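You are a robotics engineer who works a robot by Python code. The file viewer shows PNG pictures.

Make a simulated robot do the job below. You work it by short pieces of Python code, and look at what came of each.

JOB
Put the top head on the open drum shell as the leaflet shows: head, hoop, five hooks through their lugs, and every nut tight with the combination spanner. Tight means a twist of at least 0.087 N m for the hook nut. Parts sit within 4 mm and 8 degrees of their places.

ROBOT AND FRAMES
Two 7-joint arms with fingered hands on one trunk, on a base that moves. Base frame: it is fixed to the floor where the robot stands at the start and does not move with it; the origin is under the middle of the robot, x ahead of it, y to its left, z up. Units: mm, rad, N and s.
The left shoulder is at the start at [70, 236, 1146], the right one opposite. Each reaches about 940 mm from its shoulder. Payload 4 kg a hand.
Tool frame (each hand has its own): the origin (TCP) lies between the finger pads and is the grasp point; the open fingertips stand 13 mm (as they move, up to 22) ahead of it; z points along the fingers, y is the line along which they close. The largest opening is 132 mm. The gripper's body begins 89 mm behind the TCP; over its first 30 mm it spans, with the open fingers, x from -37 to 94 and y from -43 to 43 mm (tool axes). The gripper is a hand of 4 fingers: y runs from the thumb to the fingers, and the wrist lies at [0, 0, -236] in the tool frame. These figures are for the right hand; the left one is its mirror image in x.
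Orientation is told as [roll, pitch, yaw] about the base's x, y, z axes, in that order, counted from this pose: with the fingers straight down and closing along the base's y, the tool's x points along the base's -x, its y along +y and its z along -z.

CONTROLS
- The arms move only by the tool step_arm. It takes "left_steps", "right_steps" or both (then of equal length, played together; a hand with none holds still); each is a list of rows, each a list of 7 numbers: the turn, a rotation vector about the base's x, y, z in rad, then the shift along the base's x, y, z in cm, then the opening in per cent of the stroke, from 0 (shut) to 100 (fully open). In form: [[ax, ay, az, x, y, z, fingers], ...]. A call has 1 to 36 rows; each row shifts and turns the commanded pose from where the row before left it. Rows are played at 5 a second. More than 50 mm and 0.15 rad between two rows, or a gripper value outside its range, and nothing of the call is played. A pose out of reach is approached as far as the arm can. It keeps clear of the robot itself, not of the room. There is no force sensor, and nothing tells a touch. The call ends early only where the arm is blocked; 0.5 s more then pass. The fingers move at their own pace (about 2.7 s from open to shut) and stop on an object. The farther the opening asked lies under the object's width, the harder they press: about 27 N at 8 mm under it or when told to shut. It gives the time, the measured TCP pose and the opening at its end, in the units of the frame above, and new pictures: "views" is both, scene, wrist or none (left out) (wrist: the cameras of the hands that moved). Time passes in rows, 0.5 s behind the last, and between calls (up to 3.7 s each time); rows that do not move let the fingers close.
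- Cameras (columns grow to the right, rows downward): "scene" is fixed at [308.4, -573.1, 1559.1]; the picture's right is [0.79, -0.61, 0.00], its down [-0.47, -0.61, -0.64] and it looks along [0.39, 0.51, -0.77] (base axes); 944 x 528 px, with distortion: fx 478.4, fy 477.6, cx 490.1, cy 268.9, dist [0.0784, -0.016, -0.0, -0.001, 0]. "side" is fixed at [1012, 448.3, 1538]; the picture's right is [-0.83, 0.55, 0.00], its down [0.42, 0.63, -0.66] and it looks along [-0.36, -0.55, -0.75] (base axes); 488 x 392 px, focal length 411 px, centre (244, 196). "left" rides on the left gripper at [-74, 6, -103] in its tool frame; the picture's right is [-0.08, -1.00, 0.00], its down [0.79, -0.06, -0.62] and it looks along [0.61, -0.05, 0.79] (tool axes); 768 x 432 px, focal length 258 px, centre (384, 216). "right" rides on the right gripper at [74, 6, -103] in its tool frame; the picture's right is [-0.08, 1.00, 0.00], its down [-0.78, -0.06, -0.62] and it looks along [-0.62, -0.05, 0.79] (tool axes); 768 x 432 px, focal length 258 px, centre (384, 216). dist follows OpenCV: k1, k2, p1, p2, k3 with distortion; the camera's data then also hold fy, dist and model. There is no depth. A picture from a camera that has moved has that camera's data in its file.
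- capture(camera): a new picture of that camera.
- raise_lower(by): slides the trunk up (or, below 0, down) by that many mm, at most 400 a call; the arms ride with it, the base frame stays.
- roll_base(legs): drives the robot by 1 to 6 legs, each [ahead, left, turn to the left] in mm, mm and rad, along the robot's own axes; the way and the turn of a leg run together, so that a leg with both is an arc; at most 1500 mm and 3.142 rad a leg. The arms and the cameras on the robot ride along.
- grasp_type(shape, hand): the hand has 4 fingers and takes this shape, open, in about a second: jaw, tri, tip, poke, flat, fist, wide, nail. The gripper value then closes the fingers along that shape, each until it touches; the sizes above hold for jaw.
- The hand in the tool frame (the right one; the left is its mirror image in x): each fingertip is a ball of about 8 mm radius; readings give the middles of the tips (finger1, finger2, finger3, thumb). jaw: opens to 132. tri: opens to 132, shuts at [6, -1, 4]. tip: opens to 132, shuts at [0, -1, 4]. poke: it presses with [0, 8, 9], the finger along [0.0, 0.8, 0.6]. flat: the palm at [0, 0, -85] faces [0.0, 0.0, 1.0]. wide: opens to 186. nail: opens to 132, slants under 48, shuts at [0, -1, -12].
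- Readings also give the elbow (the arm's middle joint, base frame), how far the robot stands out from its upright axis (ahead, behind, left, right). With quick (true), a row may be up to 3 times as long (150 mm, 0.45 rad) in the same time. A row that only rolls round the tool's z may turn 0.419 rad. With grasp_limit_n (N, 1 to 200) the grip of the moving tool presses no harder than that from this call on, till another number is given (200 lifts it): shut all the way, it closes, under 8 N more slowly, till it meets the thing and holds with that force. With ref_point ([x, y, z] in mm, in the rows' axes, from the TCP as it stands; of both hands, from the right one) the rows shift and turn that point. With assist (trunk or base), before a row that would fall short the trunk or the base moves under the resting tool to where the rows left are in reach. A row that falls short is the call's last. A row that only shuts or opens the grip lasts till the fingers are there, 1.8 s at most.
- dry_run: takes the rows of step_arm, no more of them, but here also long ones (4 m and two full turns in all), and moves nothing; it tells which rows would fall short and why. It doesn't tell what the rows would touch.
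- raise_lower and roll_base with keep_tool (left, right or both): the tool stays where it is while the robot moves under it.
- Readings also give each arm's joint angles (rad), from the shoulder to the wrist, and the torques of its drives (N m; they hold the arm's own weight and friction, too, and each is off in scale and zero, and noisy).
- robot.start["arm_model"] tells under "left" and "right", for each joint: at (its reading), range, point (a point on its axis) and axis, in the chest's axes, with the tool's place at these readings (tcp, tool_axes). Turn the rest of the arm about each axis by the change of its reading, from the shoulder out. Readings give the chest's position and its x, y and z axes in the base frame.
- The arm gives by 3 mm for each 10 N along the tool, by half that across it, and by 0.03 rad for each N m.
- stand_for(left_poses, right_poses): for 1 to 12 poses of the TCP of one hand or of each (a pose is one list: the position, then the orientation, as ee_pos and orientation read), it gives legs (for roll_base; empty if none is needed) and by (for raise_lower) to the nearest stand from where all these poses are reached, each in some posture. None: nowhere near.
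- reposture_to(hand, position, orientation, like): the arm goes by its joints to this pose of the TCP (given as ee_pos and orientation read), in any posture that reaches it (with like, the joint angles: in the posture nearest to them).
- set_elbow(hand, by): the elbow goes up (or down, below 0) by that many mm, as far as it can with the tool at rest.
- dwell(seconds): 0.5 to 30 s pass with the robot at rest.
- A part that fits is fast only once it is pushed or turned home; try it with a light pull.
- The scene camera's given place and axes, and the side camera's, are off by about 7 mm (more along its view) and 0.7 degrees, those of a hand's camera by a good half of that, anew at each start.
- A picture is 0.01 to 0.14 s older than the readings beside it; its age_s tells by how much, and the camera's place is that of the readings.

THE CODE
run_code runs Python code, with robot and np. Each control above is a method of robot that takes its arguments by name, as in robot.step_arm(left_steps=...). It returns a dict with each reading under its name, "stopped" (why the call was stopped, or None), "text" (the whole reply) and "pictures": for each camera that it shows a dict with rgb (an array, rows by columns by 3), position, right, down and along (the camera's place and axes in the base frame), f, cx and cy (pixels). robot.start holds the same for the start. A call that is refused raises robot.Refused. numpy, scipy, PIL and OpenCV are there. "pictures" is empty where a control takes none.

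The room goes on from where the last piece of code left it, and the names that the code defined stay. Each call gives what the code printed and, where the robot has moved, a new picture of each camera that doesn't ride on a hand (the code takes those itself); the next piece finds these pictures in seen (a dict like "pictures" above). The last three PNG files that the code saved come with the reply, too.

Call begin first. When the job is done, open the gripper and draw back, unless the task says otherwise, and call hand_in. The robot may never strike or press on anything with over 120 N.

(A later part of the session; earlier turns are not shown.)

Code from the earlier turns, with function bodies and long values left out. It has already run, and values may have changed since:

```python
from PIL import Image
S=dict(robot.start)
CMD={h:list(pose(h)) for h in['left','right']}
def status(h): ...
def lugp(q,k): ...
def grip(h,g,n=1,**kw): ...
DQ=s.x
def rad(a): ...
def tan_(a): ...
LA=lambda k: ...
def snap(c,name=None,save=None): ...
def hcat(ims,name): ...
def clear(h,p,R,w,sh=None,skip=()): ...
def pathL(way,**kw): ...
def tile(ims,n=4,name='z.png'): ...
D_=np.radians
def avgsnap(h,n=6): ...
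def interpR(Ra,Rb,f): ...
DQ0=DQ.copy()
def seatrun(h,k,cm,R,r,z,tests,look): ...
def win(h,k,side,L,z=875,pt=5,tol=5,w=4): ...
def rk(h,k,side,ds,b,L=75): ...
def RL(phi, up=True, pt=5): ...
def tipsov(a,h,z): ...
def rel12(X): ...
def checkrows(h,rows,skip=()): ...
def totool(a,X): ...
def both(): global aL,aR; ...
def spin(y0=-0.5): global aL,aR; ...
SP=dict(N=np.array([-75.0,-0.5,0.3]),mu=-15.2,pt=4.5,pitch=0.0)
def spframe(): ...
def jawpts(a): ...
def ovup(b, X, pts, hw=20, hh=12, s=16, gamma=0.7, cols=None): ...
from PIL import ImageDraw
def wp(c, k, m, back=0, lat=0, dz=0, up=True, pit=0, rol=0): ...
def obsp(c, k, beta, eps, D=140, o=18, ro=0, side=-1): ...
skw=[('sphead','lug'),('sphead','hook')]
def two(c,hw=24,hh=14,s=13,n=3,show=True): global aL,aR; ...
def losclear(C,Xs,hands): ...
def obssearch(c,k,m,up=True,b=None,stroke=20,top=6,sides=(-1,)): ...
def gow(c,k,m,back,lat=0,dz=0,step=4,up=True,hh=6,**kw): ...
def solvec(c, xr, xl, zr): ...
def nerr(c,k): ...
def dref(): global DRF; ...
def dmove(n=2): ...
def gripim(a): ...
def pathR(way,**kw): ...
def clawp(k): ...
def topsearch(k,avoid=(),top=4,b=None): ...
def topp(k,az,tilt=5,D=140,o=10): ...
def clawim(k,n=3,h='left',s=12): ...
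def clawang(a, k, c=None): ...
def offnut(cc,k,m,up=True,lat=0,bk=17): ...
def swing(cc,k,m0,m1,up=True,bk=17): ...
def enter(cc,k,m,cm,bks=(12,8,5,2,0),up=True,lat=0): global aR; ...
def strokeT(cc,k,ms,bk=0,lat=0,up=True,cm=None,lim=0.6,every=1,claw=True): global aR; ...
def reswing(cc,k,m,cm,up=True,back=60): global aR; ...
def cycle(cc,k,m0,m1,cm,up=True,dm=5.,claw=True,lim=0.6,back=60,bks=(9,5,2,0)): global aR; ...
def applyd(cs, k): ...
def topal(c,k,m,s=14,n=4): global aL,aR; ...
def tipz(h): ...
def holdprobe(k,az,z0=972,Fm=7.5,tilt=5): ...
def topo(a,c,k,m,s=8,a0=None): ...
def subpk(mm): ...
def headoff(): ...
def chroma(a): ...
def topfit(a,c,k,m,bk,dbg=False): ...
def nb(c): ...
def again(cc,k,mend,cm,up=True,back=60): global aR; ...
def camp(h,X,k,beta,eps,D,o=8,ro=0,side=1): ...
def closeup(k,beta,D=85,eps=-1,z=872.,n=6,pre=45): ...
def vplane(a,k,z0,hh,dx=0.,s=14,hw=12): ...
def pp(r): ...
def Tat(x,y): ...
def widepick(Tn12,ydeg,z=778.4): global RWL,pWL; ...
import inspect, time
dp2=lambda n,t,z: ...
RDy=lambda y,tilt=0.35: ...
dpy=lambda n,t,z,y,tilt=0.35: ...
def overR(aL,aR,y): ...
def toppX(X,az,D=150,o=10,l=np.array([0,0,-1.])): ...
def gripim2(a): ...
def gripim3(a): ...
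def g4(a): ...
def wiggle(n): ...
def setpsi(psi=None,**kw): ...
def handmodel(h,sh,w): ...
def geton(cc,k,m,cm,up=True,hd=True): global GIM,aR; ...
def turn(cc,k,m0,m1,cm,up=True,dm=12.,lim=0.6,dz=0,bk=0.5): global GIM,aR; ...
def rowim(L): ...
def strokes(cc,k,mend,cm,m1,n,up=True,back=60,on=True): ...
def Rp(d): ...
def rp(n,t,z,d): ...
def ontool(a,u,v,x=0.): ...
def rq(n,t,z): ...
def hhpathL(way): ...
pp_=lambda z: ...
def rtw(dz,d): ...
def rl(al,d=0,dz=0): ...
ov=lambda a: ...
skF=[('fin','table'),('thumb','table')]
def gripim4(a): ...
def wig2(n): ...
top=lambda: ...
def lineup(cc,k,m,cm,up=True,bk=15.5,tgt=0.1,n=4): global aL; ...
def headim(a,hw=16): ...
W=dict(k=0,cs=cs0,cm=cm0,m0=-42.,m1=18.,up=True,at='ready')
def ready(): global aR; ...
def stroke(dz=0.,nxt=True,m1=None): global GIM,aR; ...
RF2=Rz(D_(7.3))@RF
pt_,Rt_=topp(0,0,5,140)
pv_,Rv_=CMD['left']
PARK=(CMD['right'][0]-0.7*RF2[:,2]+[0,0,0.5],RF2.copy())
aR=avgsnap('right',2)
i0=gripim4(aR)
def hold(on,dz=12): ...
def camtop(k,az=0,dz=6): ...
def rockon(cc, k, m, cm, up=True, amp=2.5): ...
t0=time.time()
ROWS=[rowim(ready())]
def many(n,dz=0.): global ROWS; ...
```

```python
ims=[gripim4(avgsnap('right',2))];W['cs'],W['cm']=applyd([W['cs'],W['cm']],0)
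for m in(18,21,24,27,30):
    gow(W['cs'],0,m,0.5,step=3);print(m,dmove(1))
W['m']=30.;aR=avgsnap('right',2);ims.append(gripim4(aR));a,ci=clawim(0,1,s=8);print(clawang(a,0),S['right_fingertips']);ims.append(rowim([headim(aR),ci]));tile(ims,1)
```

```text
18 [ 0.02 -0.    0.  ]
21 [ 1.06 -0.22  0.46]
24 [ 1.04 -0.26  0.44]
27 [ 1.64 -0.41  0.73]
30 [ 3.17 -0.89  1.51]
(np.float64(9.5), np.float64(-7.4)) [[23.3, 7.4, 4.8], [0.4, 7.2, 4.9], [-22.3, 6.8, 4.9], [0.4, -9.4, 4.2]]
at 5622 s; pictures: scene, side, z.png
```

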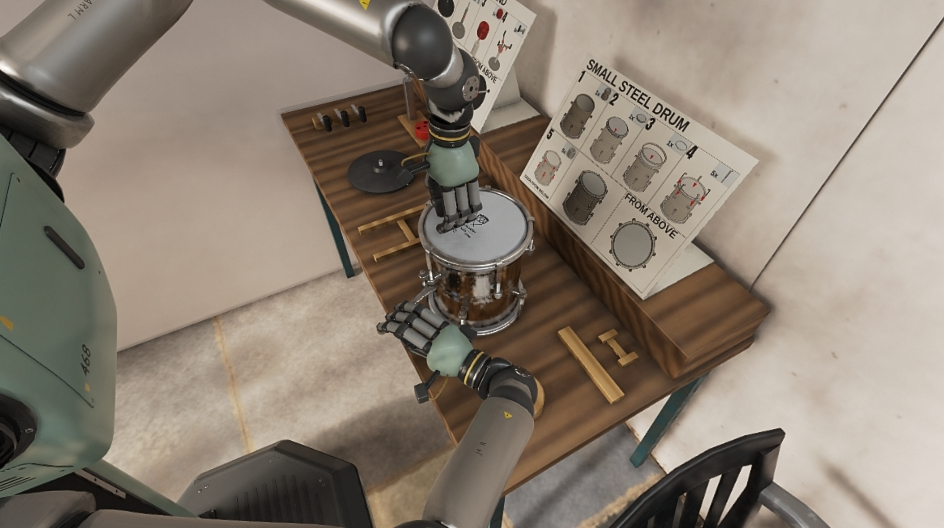

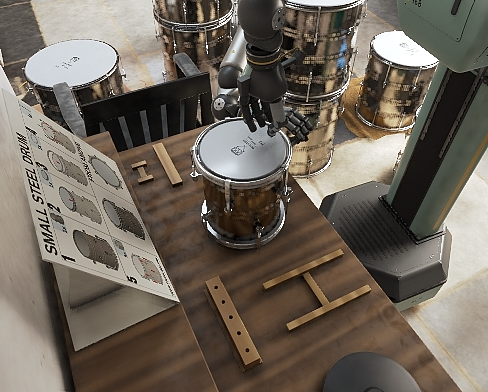

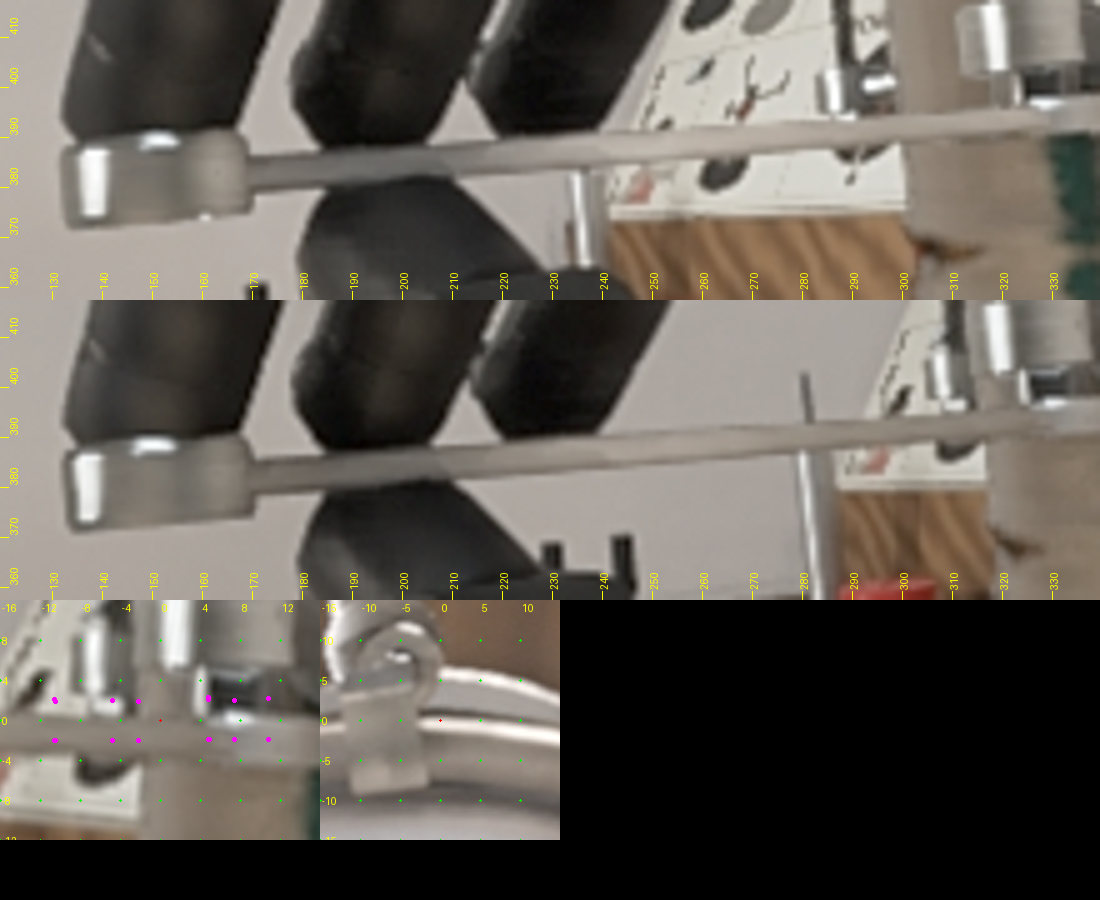

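```python
import inspect
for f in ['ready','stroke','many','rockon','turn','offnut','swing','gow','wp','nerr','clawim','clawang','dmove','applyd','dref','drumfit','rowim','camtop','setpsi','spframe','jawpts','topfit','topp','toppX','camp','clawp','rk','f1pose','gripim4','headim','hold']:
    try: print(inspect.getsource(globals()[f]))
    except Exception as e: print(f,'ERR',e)
print(W); print(DQ,DQ0,DRF.keys())
```

```text
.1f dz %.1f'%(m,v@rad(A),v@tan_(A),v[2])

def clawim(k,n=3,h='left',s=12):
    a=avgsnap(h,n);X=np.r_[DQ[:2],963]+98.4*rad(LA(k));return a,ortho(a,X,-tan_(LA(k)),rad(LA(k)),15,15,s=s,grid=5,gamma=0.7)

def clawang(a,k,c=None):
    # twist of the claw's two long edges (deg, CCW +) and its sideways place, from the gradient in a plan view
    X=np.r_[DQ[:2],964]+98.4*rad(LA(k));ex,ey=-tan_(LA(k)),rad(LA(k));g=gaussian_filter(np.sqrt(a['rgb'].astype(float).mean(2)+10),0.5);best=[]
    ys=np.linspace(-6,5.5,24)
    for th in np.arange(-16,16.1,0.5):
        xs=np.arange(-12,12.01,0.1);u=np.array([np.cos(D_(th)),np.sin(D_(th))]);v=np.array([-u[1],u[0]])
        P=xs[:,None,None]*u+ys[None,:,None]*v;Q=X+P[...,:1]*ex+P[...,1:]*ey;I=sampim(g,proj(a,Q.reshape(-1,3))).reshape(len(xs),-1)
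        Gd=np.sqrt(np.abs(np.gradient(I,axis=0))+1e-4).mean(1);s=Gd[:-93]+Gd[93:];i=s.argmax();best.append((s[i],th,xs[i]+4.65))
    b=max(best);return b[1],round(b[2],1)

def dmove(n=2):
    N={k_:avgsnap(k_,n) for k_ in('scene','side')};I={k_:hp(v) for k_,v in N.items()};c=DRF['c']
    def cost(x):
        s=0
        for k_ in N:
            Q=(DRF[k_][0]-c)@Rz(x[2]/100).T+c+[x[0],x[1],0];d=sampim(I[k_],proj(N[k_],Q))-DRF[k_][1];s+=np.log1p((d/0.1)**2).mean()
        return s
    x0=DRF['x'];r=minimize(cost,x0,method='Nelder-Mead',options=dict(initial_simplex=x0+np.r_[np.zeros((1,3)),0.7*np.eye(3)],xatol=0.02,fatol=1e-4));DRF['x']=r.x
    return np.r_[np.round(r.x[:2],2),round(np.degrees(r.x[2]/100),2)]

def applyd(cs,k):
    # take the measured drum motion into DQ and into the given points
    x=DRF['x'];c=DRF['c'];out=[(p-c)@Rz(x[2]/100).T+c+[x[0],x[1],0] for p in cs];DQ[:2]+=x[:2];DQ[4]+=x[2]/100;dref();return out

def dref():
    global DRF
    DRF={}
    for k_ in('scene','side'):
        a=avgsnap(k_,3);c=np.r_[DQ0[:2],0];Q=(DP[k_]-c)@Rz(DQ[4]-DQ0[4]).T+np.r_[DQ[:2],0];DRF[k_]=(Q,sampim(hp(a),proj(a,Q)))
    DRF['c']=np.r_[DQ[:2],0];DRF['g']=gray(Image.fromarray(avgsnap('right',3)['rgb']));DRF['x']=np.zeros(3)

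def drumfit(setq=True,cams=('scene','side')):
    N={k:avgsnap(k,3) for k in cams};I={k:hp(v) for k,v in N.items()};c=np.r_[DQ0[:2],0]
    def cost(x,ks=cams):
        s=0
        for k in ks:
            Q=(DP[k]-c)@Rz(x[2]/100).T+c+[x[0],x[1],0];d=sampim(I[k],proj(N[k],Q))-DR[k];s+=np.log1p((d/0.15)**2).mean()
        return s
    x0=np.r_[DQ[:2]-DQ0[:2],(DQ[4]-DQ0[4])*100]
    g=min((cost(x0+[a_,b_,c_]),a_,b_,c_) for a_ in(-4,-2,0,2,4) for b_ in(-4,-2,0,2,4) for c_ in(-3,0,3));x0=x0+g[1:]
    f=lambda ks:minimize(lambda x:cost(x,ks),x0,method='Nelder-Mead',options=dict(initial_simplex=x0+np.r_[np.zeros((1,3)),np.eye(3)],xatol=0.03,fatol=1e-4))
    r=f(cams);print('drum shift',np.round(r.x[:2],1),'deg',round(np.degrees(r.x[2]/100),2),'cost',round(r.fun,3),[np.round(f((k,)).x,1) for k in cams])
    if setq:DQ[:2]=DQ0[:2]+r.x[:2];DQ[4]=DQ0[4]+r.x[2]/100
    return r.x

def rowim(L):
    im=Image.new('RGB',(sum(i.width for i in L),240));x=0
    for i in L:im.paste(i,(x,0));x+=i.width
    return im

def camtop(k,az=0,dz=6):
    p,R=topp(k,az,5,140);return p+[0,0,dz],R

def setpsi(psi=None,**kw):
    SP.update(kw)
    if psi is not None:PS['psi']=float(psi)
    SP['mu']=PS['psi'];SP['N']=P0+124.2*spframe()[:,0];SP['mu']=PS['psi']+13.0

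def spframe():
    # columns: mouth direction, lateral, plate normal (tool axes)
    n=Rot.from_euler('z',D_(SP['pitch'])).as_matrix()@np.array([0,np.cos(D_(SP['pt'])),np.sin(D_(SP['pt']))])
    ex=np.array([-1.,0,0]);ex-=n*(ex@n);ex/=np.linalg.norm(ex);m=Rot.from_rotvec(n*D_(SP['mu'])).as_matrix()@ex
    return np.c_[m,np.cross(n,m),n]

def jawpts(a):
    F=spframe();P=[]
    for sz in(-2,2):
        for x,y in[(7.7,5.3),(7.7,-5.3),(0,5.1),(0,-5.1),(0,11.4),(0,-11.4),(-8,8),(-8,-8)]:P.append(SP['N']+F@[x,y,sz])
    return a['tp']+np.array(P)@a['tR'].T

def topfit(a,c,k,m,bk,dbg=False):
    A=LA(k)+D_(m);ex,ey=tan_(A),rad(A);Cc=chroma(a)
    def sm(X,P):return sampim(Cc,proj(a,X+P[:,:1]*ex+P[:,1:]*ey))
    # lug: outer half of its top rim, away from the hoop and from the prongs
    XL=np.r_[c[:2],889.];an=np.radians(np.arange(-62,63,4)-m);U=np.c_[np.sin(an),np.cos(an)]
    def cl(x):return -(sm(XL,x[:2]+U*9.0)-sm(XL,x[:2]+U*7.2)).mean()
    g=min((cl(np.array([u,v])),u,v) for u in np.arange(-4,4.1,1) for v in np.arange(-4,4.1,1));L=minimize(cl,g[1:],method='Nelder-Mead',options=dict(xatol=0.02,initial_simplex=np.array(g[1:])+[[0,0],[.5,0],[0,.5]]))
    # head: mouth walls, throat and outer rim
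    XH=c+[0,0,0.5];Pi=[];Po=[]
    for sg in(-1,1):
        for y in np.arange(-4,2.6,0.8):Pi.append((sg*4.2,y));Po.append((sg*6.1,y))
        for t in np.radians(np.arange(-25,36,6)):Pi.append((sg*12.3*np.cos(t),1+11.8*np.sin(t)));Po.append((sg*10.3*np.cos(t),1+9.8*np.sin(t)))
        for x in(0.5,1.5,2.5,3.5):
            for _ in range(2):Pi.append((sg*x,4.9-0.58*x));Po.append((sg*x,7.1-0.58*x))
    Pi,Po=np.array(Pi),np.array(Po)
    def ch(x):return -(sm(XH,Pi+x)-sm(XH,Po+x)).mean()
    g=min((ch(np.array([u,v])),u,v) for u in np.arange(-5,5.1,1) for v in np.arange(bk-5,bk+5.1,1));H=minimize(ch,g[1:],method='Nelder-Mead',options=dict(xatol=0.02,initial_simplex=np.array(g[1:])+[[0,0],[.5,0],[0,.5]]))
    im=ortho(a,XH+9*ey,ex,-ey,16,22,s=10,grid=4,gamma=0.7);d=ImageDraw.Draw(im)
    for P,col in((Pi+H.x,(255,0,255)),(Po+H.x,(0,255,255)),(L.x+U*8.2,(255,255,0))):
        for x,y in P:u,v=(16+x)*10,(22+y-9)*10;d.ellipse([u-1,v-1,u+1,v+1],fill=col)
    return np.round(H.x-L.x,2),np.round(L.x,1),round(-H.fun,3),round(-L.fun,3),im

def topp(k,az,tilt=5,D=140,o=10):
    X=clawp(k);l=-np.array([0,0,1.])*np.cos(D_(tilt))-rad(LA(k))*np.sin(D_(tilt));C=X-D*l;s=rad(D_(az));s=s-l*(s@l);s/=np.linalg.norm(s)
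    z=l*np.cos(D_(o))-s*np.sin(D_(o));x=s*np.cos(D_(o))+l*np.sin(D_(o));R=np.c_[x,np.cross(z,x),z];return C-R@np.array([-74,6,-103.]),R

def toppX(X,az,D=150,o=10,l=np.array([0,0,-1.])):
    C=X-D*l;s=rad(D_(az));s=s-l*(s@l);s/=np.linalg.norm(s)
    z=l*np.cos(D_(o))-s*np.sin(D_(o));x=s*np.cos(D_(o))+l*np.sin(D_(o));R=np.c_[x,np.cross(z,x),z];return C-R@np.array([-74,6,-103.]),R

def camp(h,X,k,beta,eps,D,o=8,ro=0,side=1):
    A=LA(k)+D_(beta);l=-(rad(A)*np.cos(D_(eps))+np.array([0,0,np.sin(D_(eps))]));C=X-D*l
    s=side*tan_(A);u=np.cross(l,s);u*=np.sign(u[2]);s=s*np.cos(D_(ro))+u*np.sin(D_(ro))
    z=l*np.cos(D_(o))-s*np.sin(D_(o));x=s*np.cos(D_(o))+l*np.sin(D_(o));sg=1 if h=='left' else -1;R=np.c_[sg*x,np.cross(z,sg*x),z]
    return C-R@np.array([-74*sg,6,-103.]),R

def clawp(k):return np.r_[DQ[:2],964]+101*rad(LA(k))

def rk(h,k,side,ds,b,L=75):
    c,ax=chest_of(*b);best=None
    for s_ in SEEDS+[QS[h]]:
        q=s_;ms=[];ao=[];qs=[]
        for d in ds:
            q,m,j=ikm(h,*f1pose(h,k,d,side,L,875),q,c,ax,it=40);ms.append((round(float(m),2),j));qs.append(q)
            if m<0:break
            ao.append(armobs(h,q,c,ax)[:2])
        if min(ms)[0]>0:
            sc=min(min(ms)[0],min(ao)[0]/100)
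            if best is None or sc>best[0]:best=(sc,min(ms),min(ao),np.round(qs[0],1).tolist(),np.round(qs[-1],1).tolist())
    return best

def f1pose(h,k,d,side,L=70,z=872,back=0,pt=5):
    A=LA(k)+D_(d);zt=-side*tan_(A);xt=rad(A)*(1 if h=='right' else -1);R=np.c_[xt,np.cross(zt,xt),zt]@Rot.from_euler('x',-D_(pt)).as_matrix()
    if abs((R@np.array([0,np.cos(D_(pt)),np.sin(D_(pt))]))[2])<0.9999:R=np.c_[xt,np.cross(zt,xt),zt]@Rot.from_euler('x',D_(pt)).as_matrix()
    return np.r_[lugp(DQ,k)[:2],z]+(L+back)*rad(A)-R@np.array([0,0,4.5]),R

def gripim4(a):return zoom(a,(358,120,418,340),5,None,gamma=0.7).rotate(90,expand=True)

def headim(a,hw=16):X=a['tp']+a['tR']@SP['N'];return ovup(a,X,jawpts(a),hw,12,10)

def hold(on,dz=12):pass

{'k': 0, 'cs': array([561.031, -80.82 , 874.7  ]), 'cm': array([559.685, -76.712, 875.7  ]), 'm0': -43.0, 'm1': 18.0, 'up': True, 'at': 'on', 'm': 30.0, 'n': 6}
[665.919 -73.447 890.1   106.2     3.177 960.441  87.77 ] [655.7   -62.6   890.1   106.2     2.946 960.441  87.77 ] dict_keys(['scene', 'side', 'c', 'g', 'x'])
at 5622 s; pictures: none, as the robot has not moved
```

```python
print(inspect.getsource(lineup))
print(dmove(2))
W['cs'],W['cm']=applyd([W['cs'],W['cm']],0);print(DQ,W)
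aR=avgsnap('right',2);a,ci=clawim(0,3,s=12);print(clawang(a,0),nerr(W['cm'],0))
tile([hcat([ci,headim(aR)]),gripim4(aR)],1)
for k in range(5):print(k,np.round(lugp(DQ,k)),round(np.degrees(LA(k))%360))
print(status('left'));print(status('right'))
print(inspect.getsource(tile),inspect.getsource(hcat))
```

```text
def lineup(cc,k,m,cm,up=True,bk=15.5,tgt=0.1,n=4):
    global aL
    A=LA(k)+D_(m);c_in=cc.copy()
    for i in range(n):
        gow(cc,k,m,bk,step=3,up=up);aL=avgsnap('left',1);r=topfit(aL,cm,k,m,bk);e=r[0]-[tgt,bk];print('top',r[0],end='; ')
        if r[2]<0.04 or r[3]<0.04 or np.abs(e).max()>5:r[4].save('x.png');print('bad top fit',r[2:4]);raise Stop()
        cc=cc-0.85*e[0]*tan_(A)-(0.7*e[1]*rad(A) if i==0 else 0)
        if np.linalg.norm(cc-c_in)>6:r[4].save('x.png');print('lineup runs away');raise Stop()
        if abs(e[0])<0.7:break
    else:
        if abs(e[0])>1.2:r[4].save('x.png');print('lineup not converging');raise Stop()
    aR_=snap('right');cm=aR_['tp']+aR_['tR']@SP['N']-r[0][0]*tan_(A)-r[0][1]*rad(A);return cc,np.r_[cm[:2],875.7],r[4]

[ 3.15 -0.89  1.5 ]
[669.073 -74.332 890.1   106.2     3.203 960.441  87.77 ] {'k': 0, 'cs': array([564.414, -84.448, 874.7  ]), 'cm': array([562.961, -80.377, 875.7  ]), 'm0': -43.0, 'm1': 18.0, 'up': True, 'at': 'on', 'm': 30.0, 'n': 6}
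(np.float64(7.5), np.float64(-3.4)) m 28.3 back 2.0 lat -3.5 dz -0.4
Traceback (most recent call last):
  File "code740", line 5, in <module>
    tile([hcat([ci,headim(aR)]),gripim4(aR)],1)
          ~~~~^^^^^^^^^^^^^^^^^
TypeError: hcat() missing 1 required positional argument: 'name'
at 5622 s; pictures: none, as the robot has not moved
```

```python
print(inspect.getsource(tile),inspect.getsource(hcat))
tile([ci,headim(aR),gripim4(aR)],2)
for k in range(5):print(k,np.round(lugp(DQ,k)),round(np.degrees(LA(k))%360))
print(status('left'));print(status('right'))
Image.fromarray(a['rgb']).save('l.png');Image.fromarray(avgsnap('scene',1)['rgb']).save('s.png')
```

```text
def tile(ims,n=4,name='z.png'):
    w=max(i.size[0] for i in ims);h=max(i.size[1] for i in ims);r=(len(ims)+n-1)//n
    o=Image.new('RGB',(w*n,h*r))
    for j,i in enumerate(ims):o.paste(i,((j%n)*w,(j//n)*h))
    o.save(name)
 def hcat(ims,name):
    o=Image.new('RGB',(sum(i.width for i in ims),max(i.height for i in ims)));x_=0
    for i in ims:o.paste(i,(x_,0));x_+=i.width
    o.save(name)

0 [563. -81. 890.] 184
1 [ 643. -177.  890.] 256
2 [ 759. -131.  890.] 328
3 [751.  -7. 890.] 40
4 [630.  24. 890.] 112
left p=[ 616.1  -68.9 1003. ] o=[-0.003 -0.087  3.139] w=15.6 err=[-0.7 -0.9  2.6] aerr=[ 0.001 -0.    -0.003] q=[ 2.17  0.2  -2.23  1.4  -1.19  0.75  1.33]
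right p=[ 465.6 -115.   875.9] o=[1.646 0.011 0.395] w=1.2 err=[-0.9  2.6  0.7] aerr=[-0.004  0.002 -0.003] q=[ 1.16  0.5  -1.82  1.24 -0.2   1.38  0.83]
at 5622 s; pictures: l.png, s.png
```

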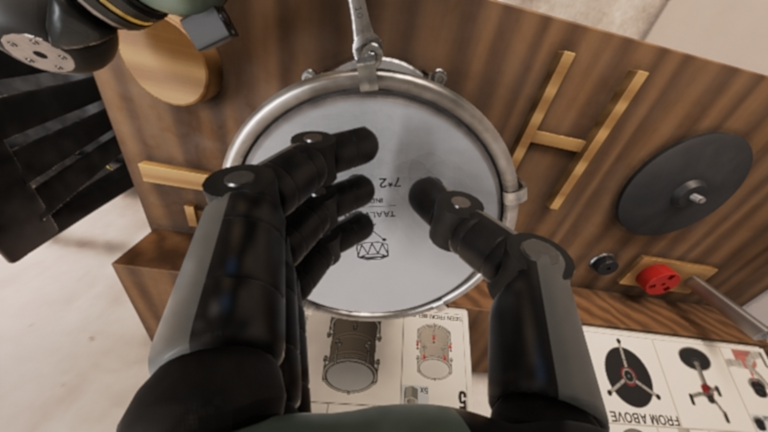

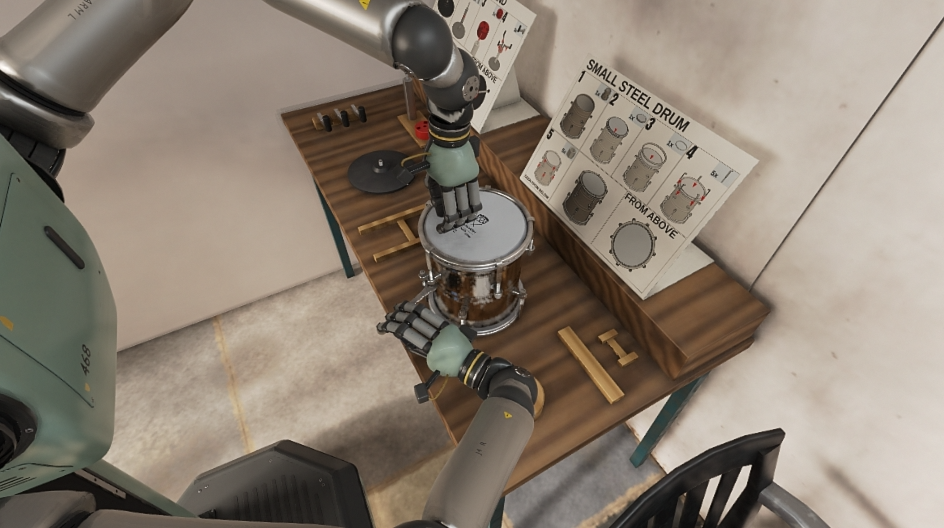

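View z.png

```text
The path z.png is not an absolute path, it should start with `/`. Maybe you meant /z.png?
```

```python
tile([ci,headim(aR),gripim4(aR)],2);import os;print(os.getcwd())
```

```text
/workdir/runs/start0
at 5622 s; pictures: none, as the robot has not moved
```

View /workdir/runs/start0/z.png

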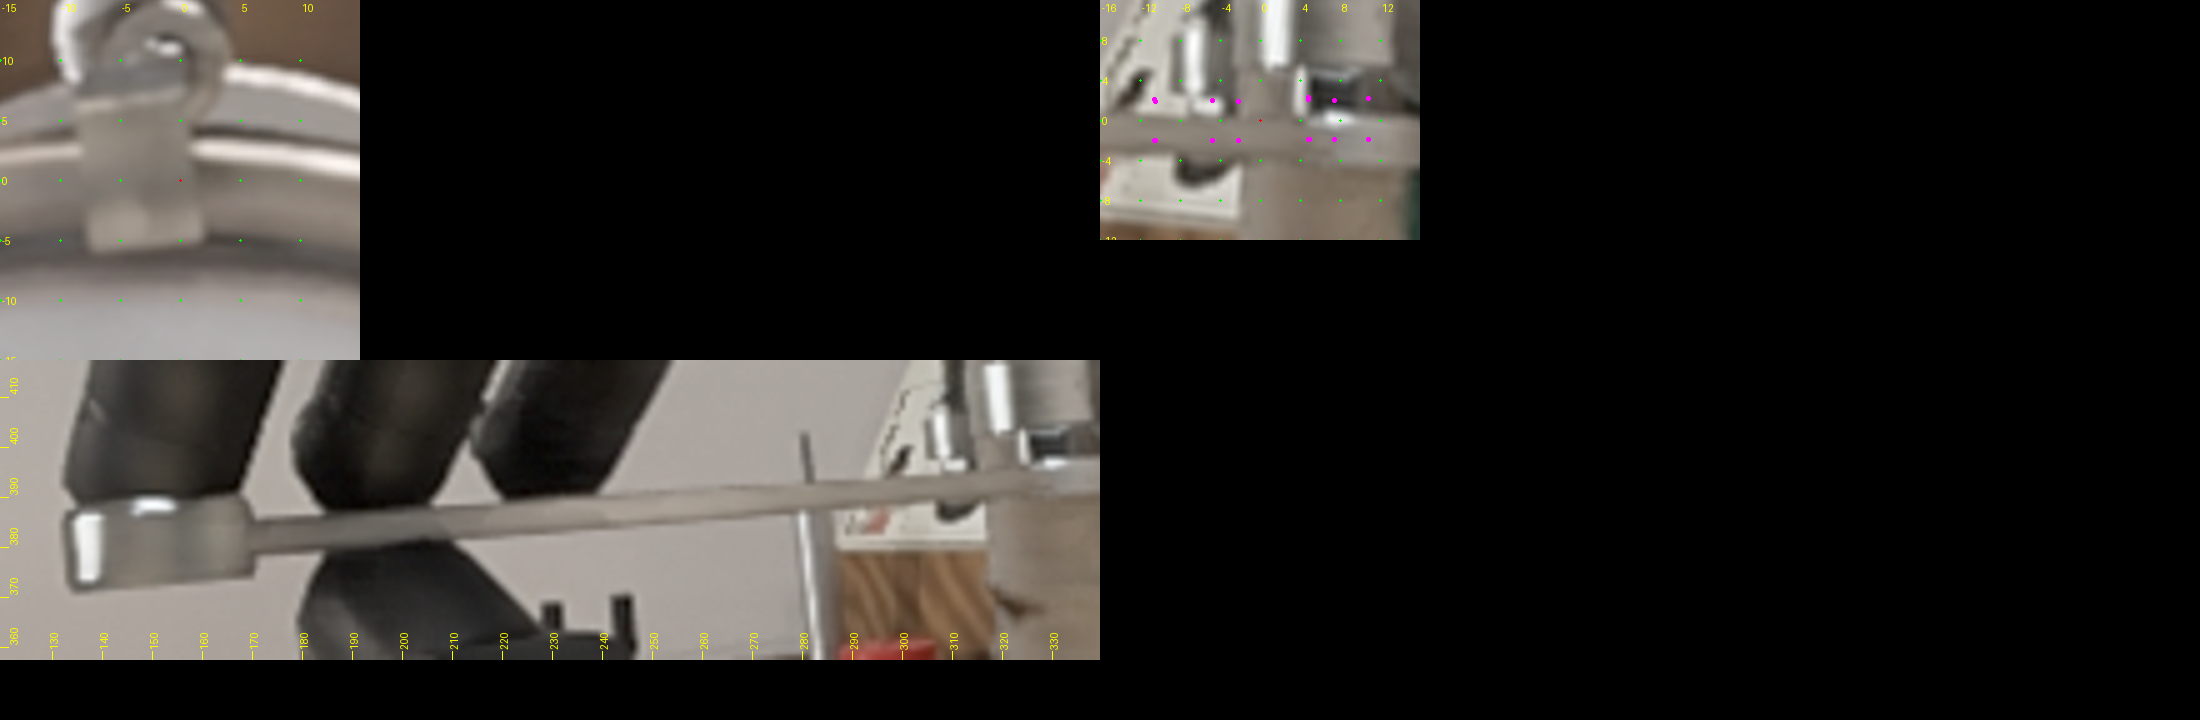

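```python
ims=[]
for m in (27,25,22.5,20,17.5):
    gow(W['cs'],0,m,0.5,step=3);aR=snap('right');a,ci=clawim(0,2,s=8);ca=clawang(a,0);d=dmove(1);print(m,ca,d,nerr(W['cm'],0));ims+=[ci,headim(aR,14)];W['m']=m
    if ca[0]<=4 or np.hypot(*d[:2])>2.5:break
tile(ims,4,'a.png')
```

```text
27 (np.float64(6.5), np.float64(-3.1)) [ 0.03 -0.01  0.03] m 27.1 back 2.5 lat -0.0 dz -0.7
25 (np.float64(7.0), np.float64(-3.4)) [ 0.06 -0.06  0.03] m 25.0 back 0.6 lat 1.8 dz -1.7
22.5 (np.float64(9.0), np.float64(-3.1)) [-0.02  0.01  0.01] m 22.5 back 0.4 lat 0.4 dz -1.3
20 (np.float64(7.0), np.float64(-2.8)) [-0.06  0.02  0.  ] m 20.0 back 0.6 lat 2.3 dz -1.0
17.5 (np.float64(7.5), np.float64(-2.9)) [-0.02  0.02 -0.  ] m 17.5 back 0.5 lat 1.8 dz -1.1
at 5626 s; pictures: scene, side, a.png
```

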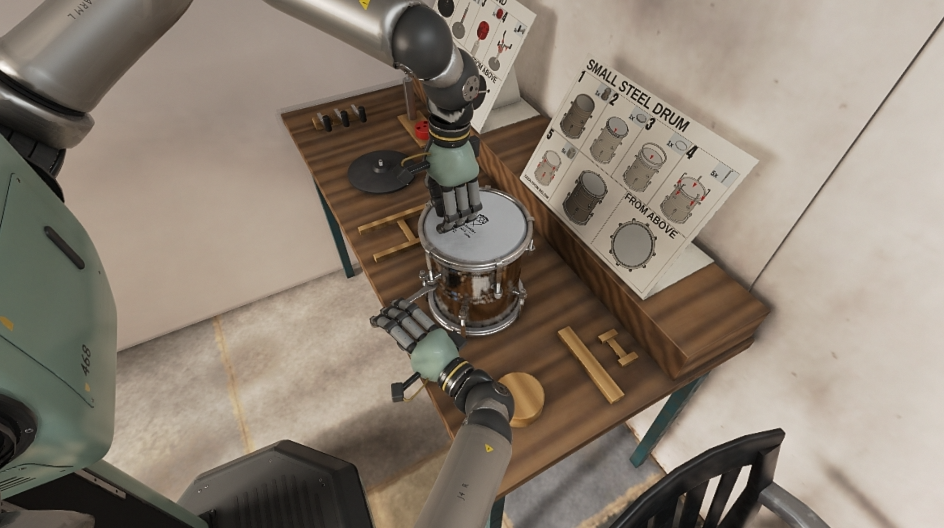

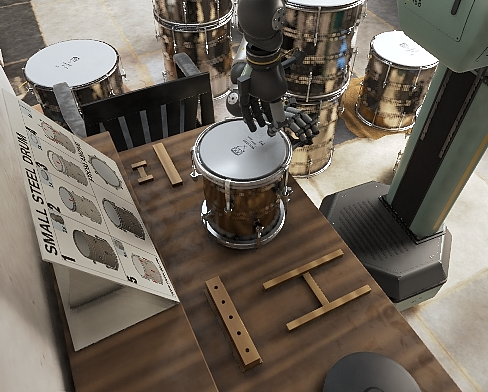

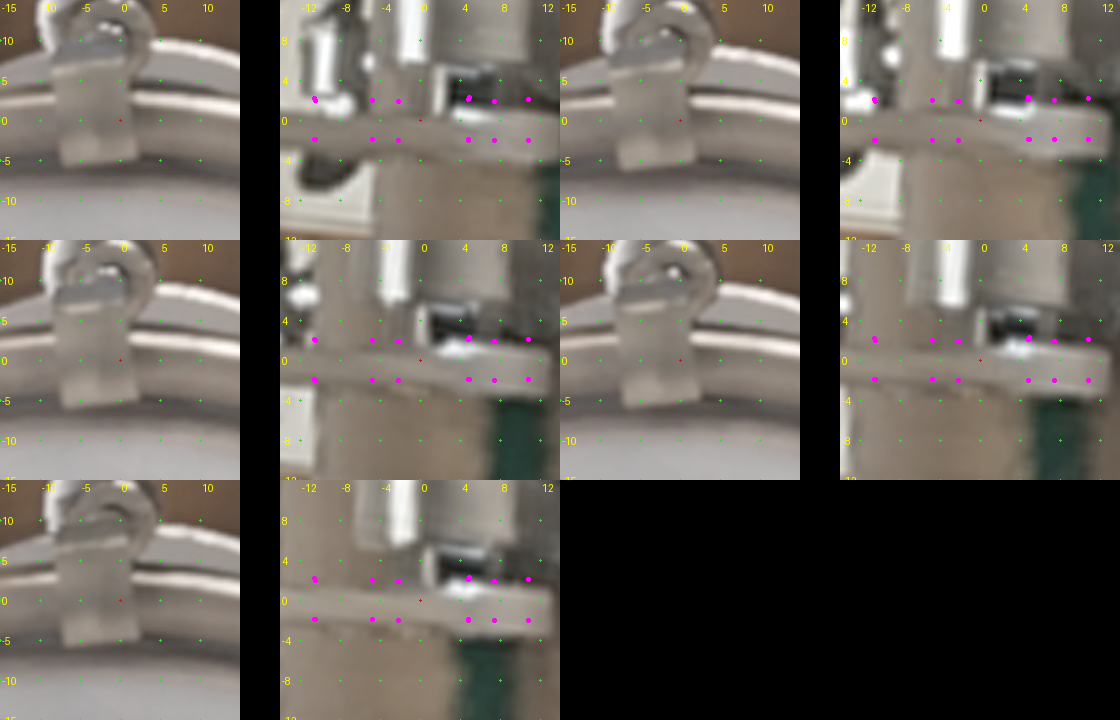

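```python
ims=[];NP=[]
def nutim(a,c,hw=11,s=18):return ovup(a,c+[0,0,2],np.zeros((0,3)),hw,8,s)
for m in (17.5,15,12.5,10):
    if m!=17.5:gow(W['cs'],0,m,0.5,step=3)
    aR=avgsnap('right',4);NP.append((m,aR));a,ci=clawim(0,3,s=9);ca=clawang(a,0);d=dmove(1);print(m,ca,d,nerr(W['cm'],0));W['m']=m
    ims+=[rowim([ci.resize((240,240)),ovup(aR,aR['tp']+aR['tR']@SP['N']+[0,0,2],jawpts(aR),14,8,15),gripim4(aR).resize((880,240))])]
    if ca[0]<=4 or np.hypot(*d[:2])>2.5:break
tile(ims,1,'a.png')
```

```text
17.5 (np.float64(7.5), np.float64(-2.9)) [-0.02  0.02 -0.  ] m 17.5 back 0.5 lat 1.8 dz -1.1
15 (np.float64(5.5), np.float64(-2.9)) [-0.03 -0.02 -0.  ] m 15.1 back 0.9 lat 1.9 dz -0.7
12.5 (np.float64(7.0), np.float64(-2.9)) [-0.03 -0.02 -0.01] m 12.5 back 0.2 lat 0.4 dz -1.5
10 (np.float64(7.5), np.float64(-2.8)) [-0.06 -0.04 -0.02] m 10.1 back -0.2 lat 0.8 dz -2.2
at 5628 s; pictures: scene, side, a.png
```

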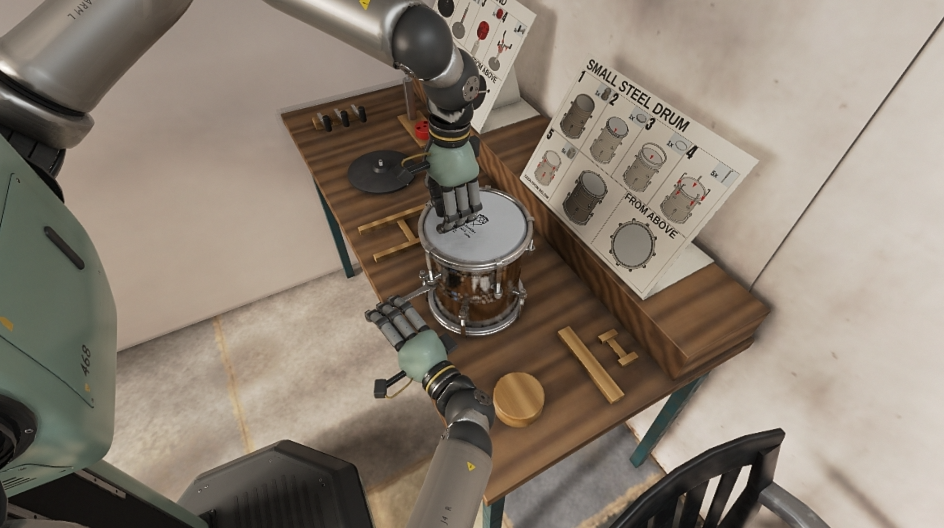

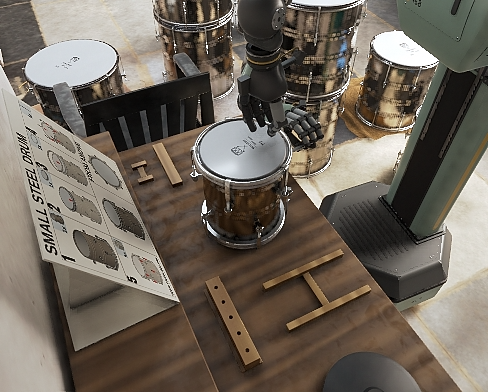

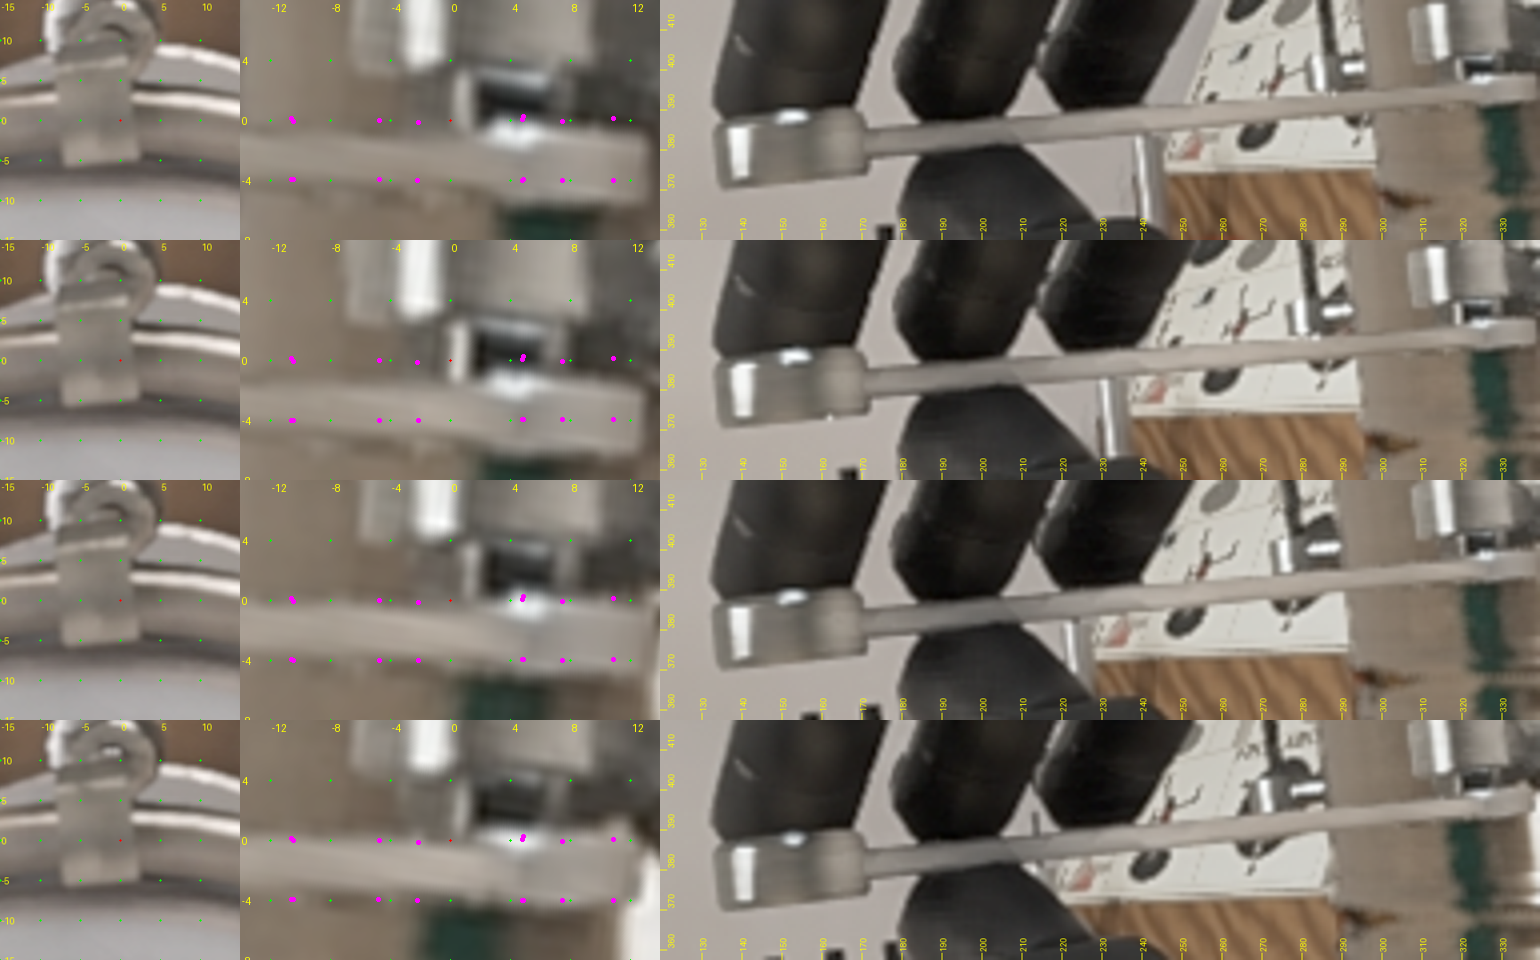

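```python
ims=[]
for m in (4,-2,-8,-15,-22,-29,-36,-43):
    pathR([wp(W['cs'],0,x,0.5) for x in np.linspace(W['m'],m,4)[1:]],step=8,astep=0.07,quiet=True,skip=skw,tol=2,hh=6);W['m']=m
    aR=avgsnap('right',1);a,ci=clawim(0,3,s=8);ca=clawang(a,0);d=dmove(1);print(m,ca,d,nerr(W['cm'],0))
    ims+=[rowim([ci,headim(aR,14)])]
    if ca[0]<=2.5 or np.hypot(*d[:2])>2.5:break
tile(ims,3,'a.png')
```

```text
4 (np.float64(7.5), np.float64(-2.8)) [-0.02 -0.01 -0.01] m 4.0 back 0.5 lat -0.3 dz -2.6
-2 (np.float64(5.5), np.float64(-2.6)) [-0.04  0.02 -0.03] m -1.9 back -0.2 lat -0.3 dz -2.8
-8 (np.float64(5.5), np.float64(-2.6)) [-0.07  0.05 -0.03] m -7.9 back -1.0 lat -0.2 dz -0.2
-15 (np.float64(5.0), np.float64(-2.5)) [-0.03  0.04 -0.02] m -15.1 back -0.9 lat 1.2 dz -1.6
-22 (np.float64(2.0), np.float64(-2.4)) [-0.03  0.   -0.02] m -22.0 back -0.1 lat 0.9 dz -2.4
at 5634 s; pictures: scene, side, a.png
```

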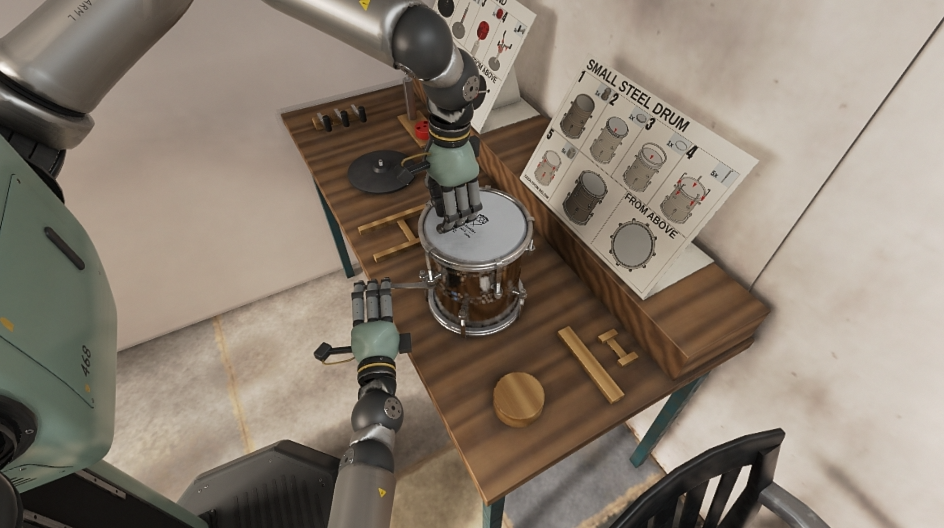

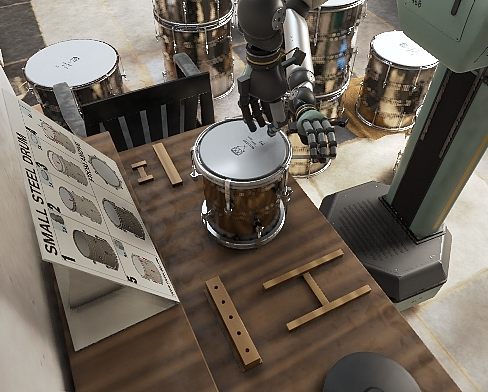

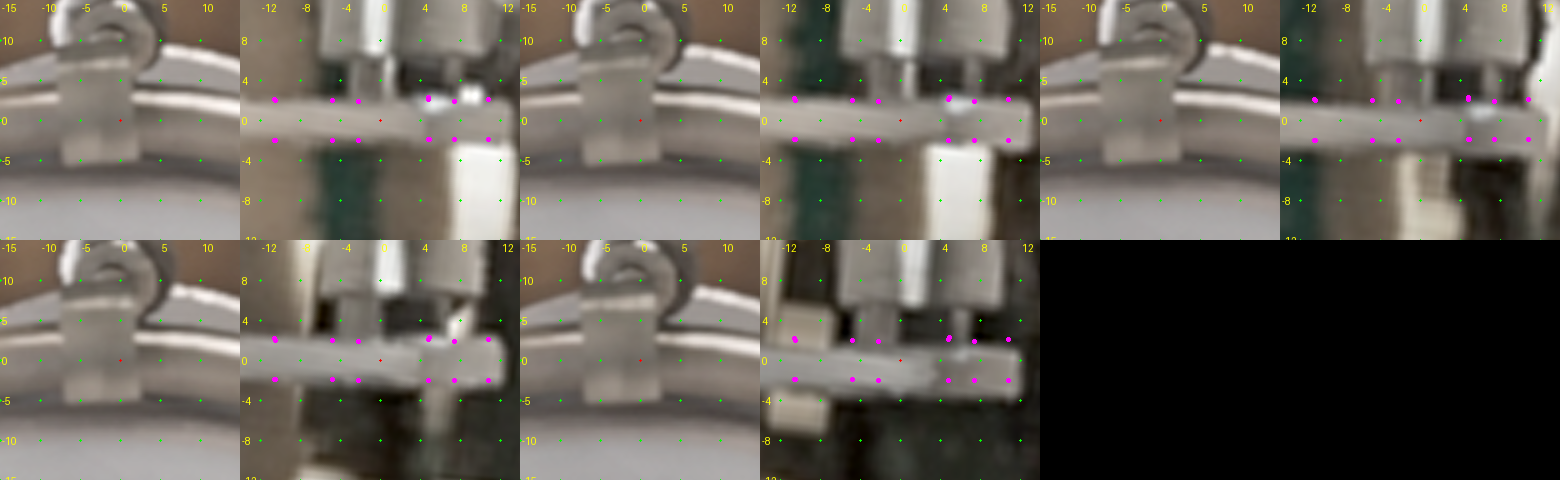

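```python
ims=[]
def stepto(m,k=None,n=2,show=True,bk=0.5):
    global aR
    k=W['k'] if k is None else k
    pathR([wp(W['cs'],k,x,bk) for x in np.linspace(W['m'],m,max(2,int(abs(m-W['m'])/3)+1))[1:]],step=10,astep=0.09,quiet=True,skip=skw,tol=2,hh=6);W['m']=m
    aR=snap('right');a,ci=clawim(k,n,s=8);ca=clawang(a,k);d=dmove(1);print(round(m,1),[float(x) for x in ca],d,nerr(W['cm'],k))
    if show:ims.append(rowim([ci,headim(aR,14)]))
    return ca[0],d
for m in (-31,-40,-49):
    c_,d=stepto(m)
    if c_<=-2.5:break
for m in (-20,-8,0,6,12,18):
    c_,d=stepto(m)
    if abs(d[2])>0.35 or np.hypot(*d[:2])>1.2 or c_>4.5:break
tile(ims,3,'a.png')
```

```text
-31 [1.5, -2.4] [-0.01  0.01 -0.02] m -31.0 back 0.3 lat -0.4 dz -0.3
-40 [0.5, -1.8] [-0.16  0.25 -0.16] m -39.8 back 0.1 lat -0.2 dz -0.3
-49 [1.0, -1.7] [-0.17  0.26 -0.16] m -48.8 back -0.3 lat -1.4 dz -0.8
-20 [2.5, -1.9] [-0.17  0.15 -0.14] m -20.2 back -0.2 lat 0.9 dz -1.4
-8 [3.0, -2.1] [-0.18  0.14 -0.14] m -8.0 back -0.9 lat 1.0 dz -0.3
0 [2.5, -2.3] [-0.17  0.11 -0.14] m -0.2 back -0.2 lat 1.9 dz -1.9
6 [4.0, -2.4] [-0.17  0.12 -0.14] m 6.0 back 0.4 lat 1.5 dz -1.5
12 [6.5, -2.5] [-0.17  0.12 -0.13] m 11.9 back 0.1 lat 1.8 dz -1.0
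at 5643 s; pictures: scene, side, a.png
```

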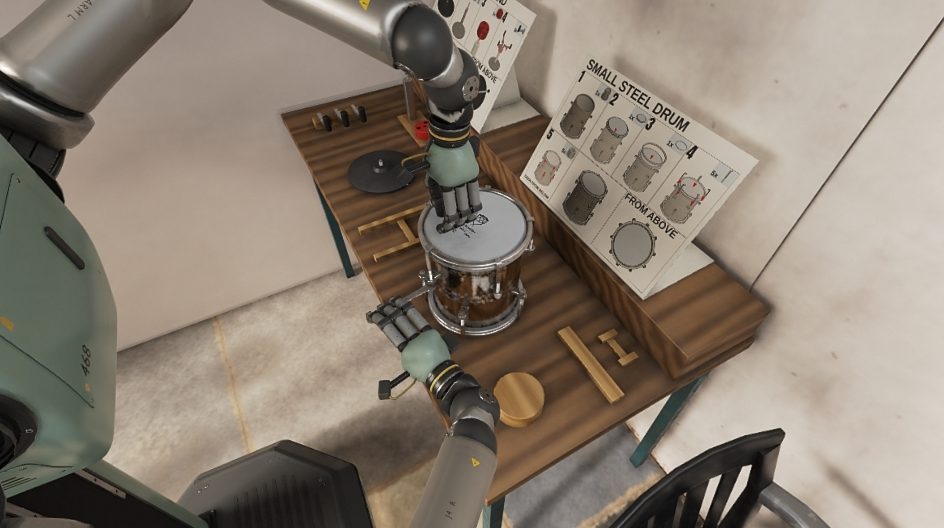

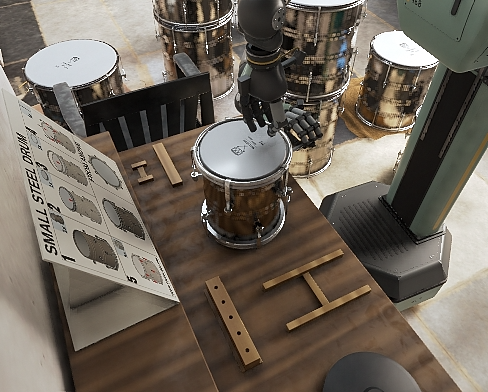

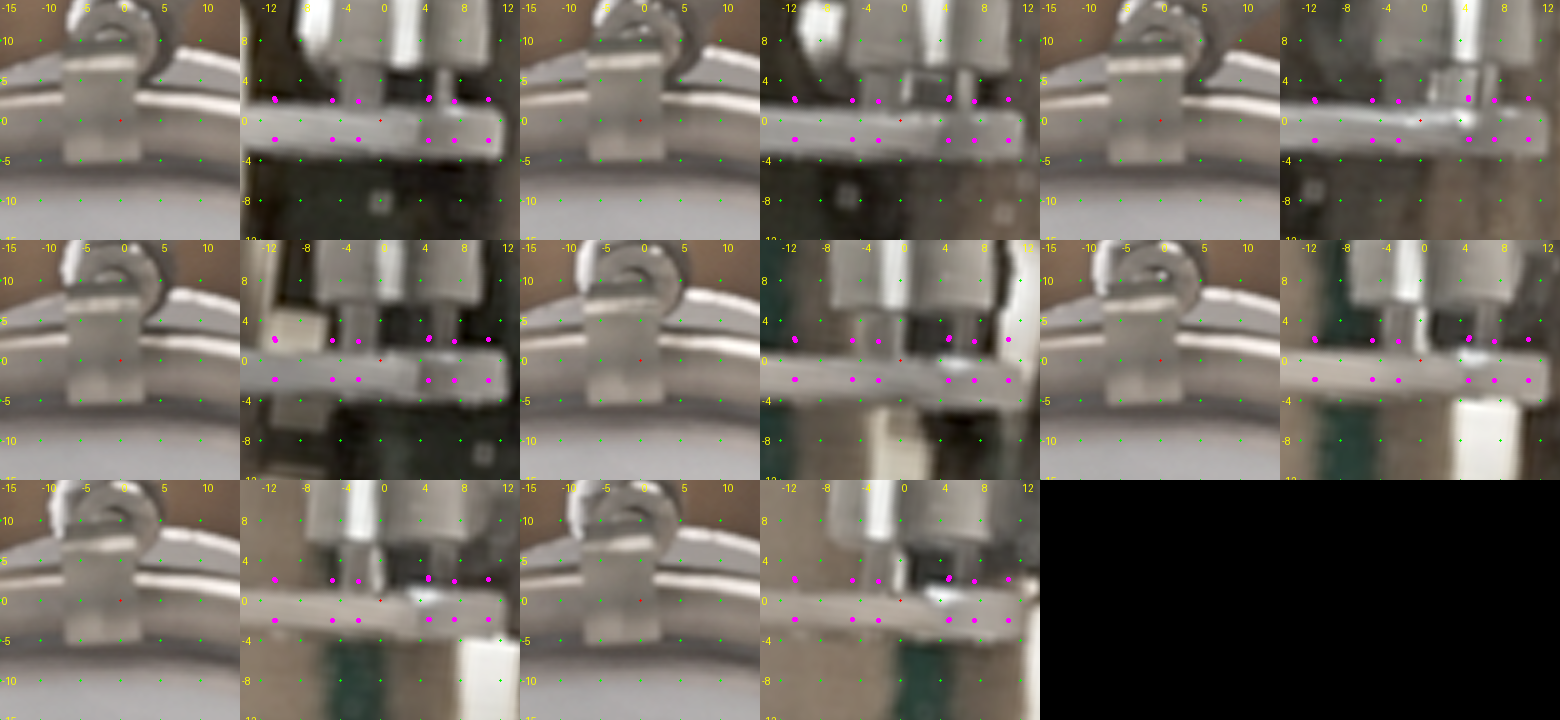

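```python
ims=[];d0=dmove(2)
for m in (14.5,17,19.5,22,24.5):
    c_,d=stepto(m,n=5);e=d-d0
    if abs(e[2])>0.15 or np.hypot(*e[:2])>0.4:break
def clawim2(k,n=6,th=None):
    a,im=clawim(k,n,s=20);t,x=clawang(a,k);d=ImageDraw.Draw(im)
    for tt,col in((0,(0,255,255)),(8,(255,0,0))):
        for x0 in(x-6.5,x+6.5):
            d.line([((15+x0+6*np.sin(D_(tt)))*20,(15+6)*20),((15+x0-6*np.sin(D_(tt)))*20,(15-6)*20)],fill=col)
        d.line([((15+x-6)*20,(15+6.5+6*np.sin(D_(tt)))*20),((15+x+6)*20,(15+6.5-6*np.sin(D_(tt)))*20)],fill=col)
    return t,x,im
t,x,im=clawim2(0);print(t,x);im.save('b.png')
tile(ims,3,'a.png')
```

```text
14.5 [6.5, -2.5] [-0.14  0.17 -0.16] m 14.4 back 1.1 lat 1.9 dz -1.5
17 [5.5, -2.6] [-0.19  0.14 -0.15] m 16.9 back 0.5 lat -0.0 dz -1.1
19.5 [4.0, -2.5] [-0.15  0.19 -0.16] m 19.3 back 0.6 lat 0.8 dz -0.7
22 [5.5, -2.5] [-0.2   0.17 -0.16] m 22.0 back 1.0 lat 1.3 dz -1.8
24.5 [5.5, -3.1] [0.43 0.21 0.08] m 24.4 back 1.1 lat 0.2 dz -1.7
5.5 -3.1
at 5646 s; pictures: scene, side, b.png, a.png
```

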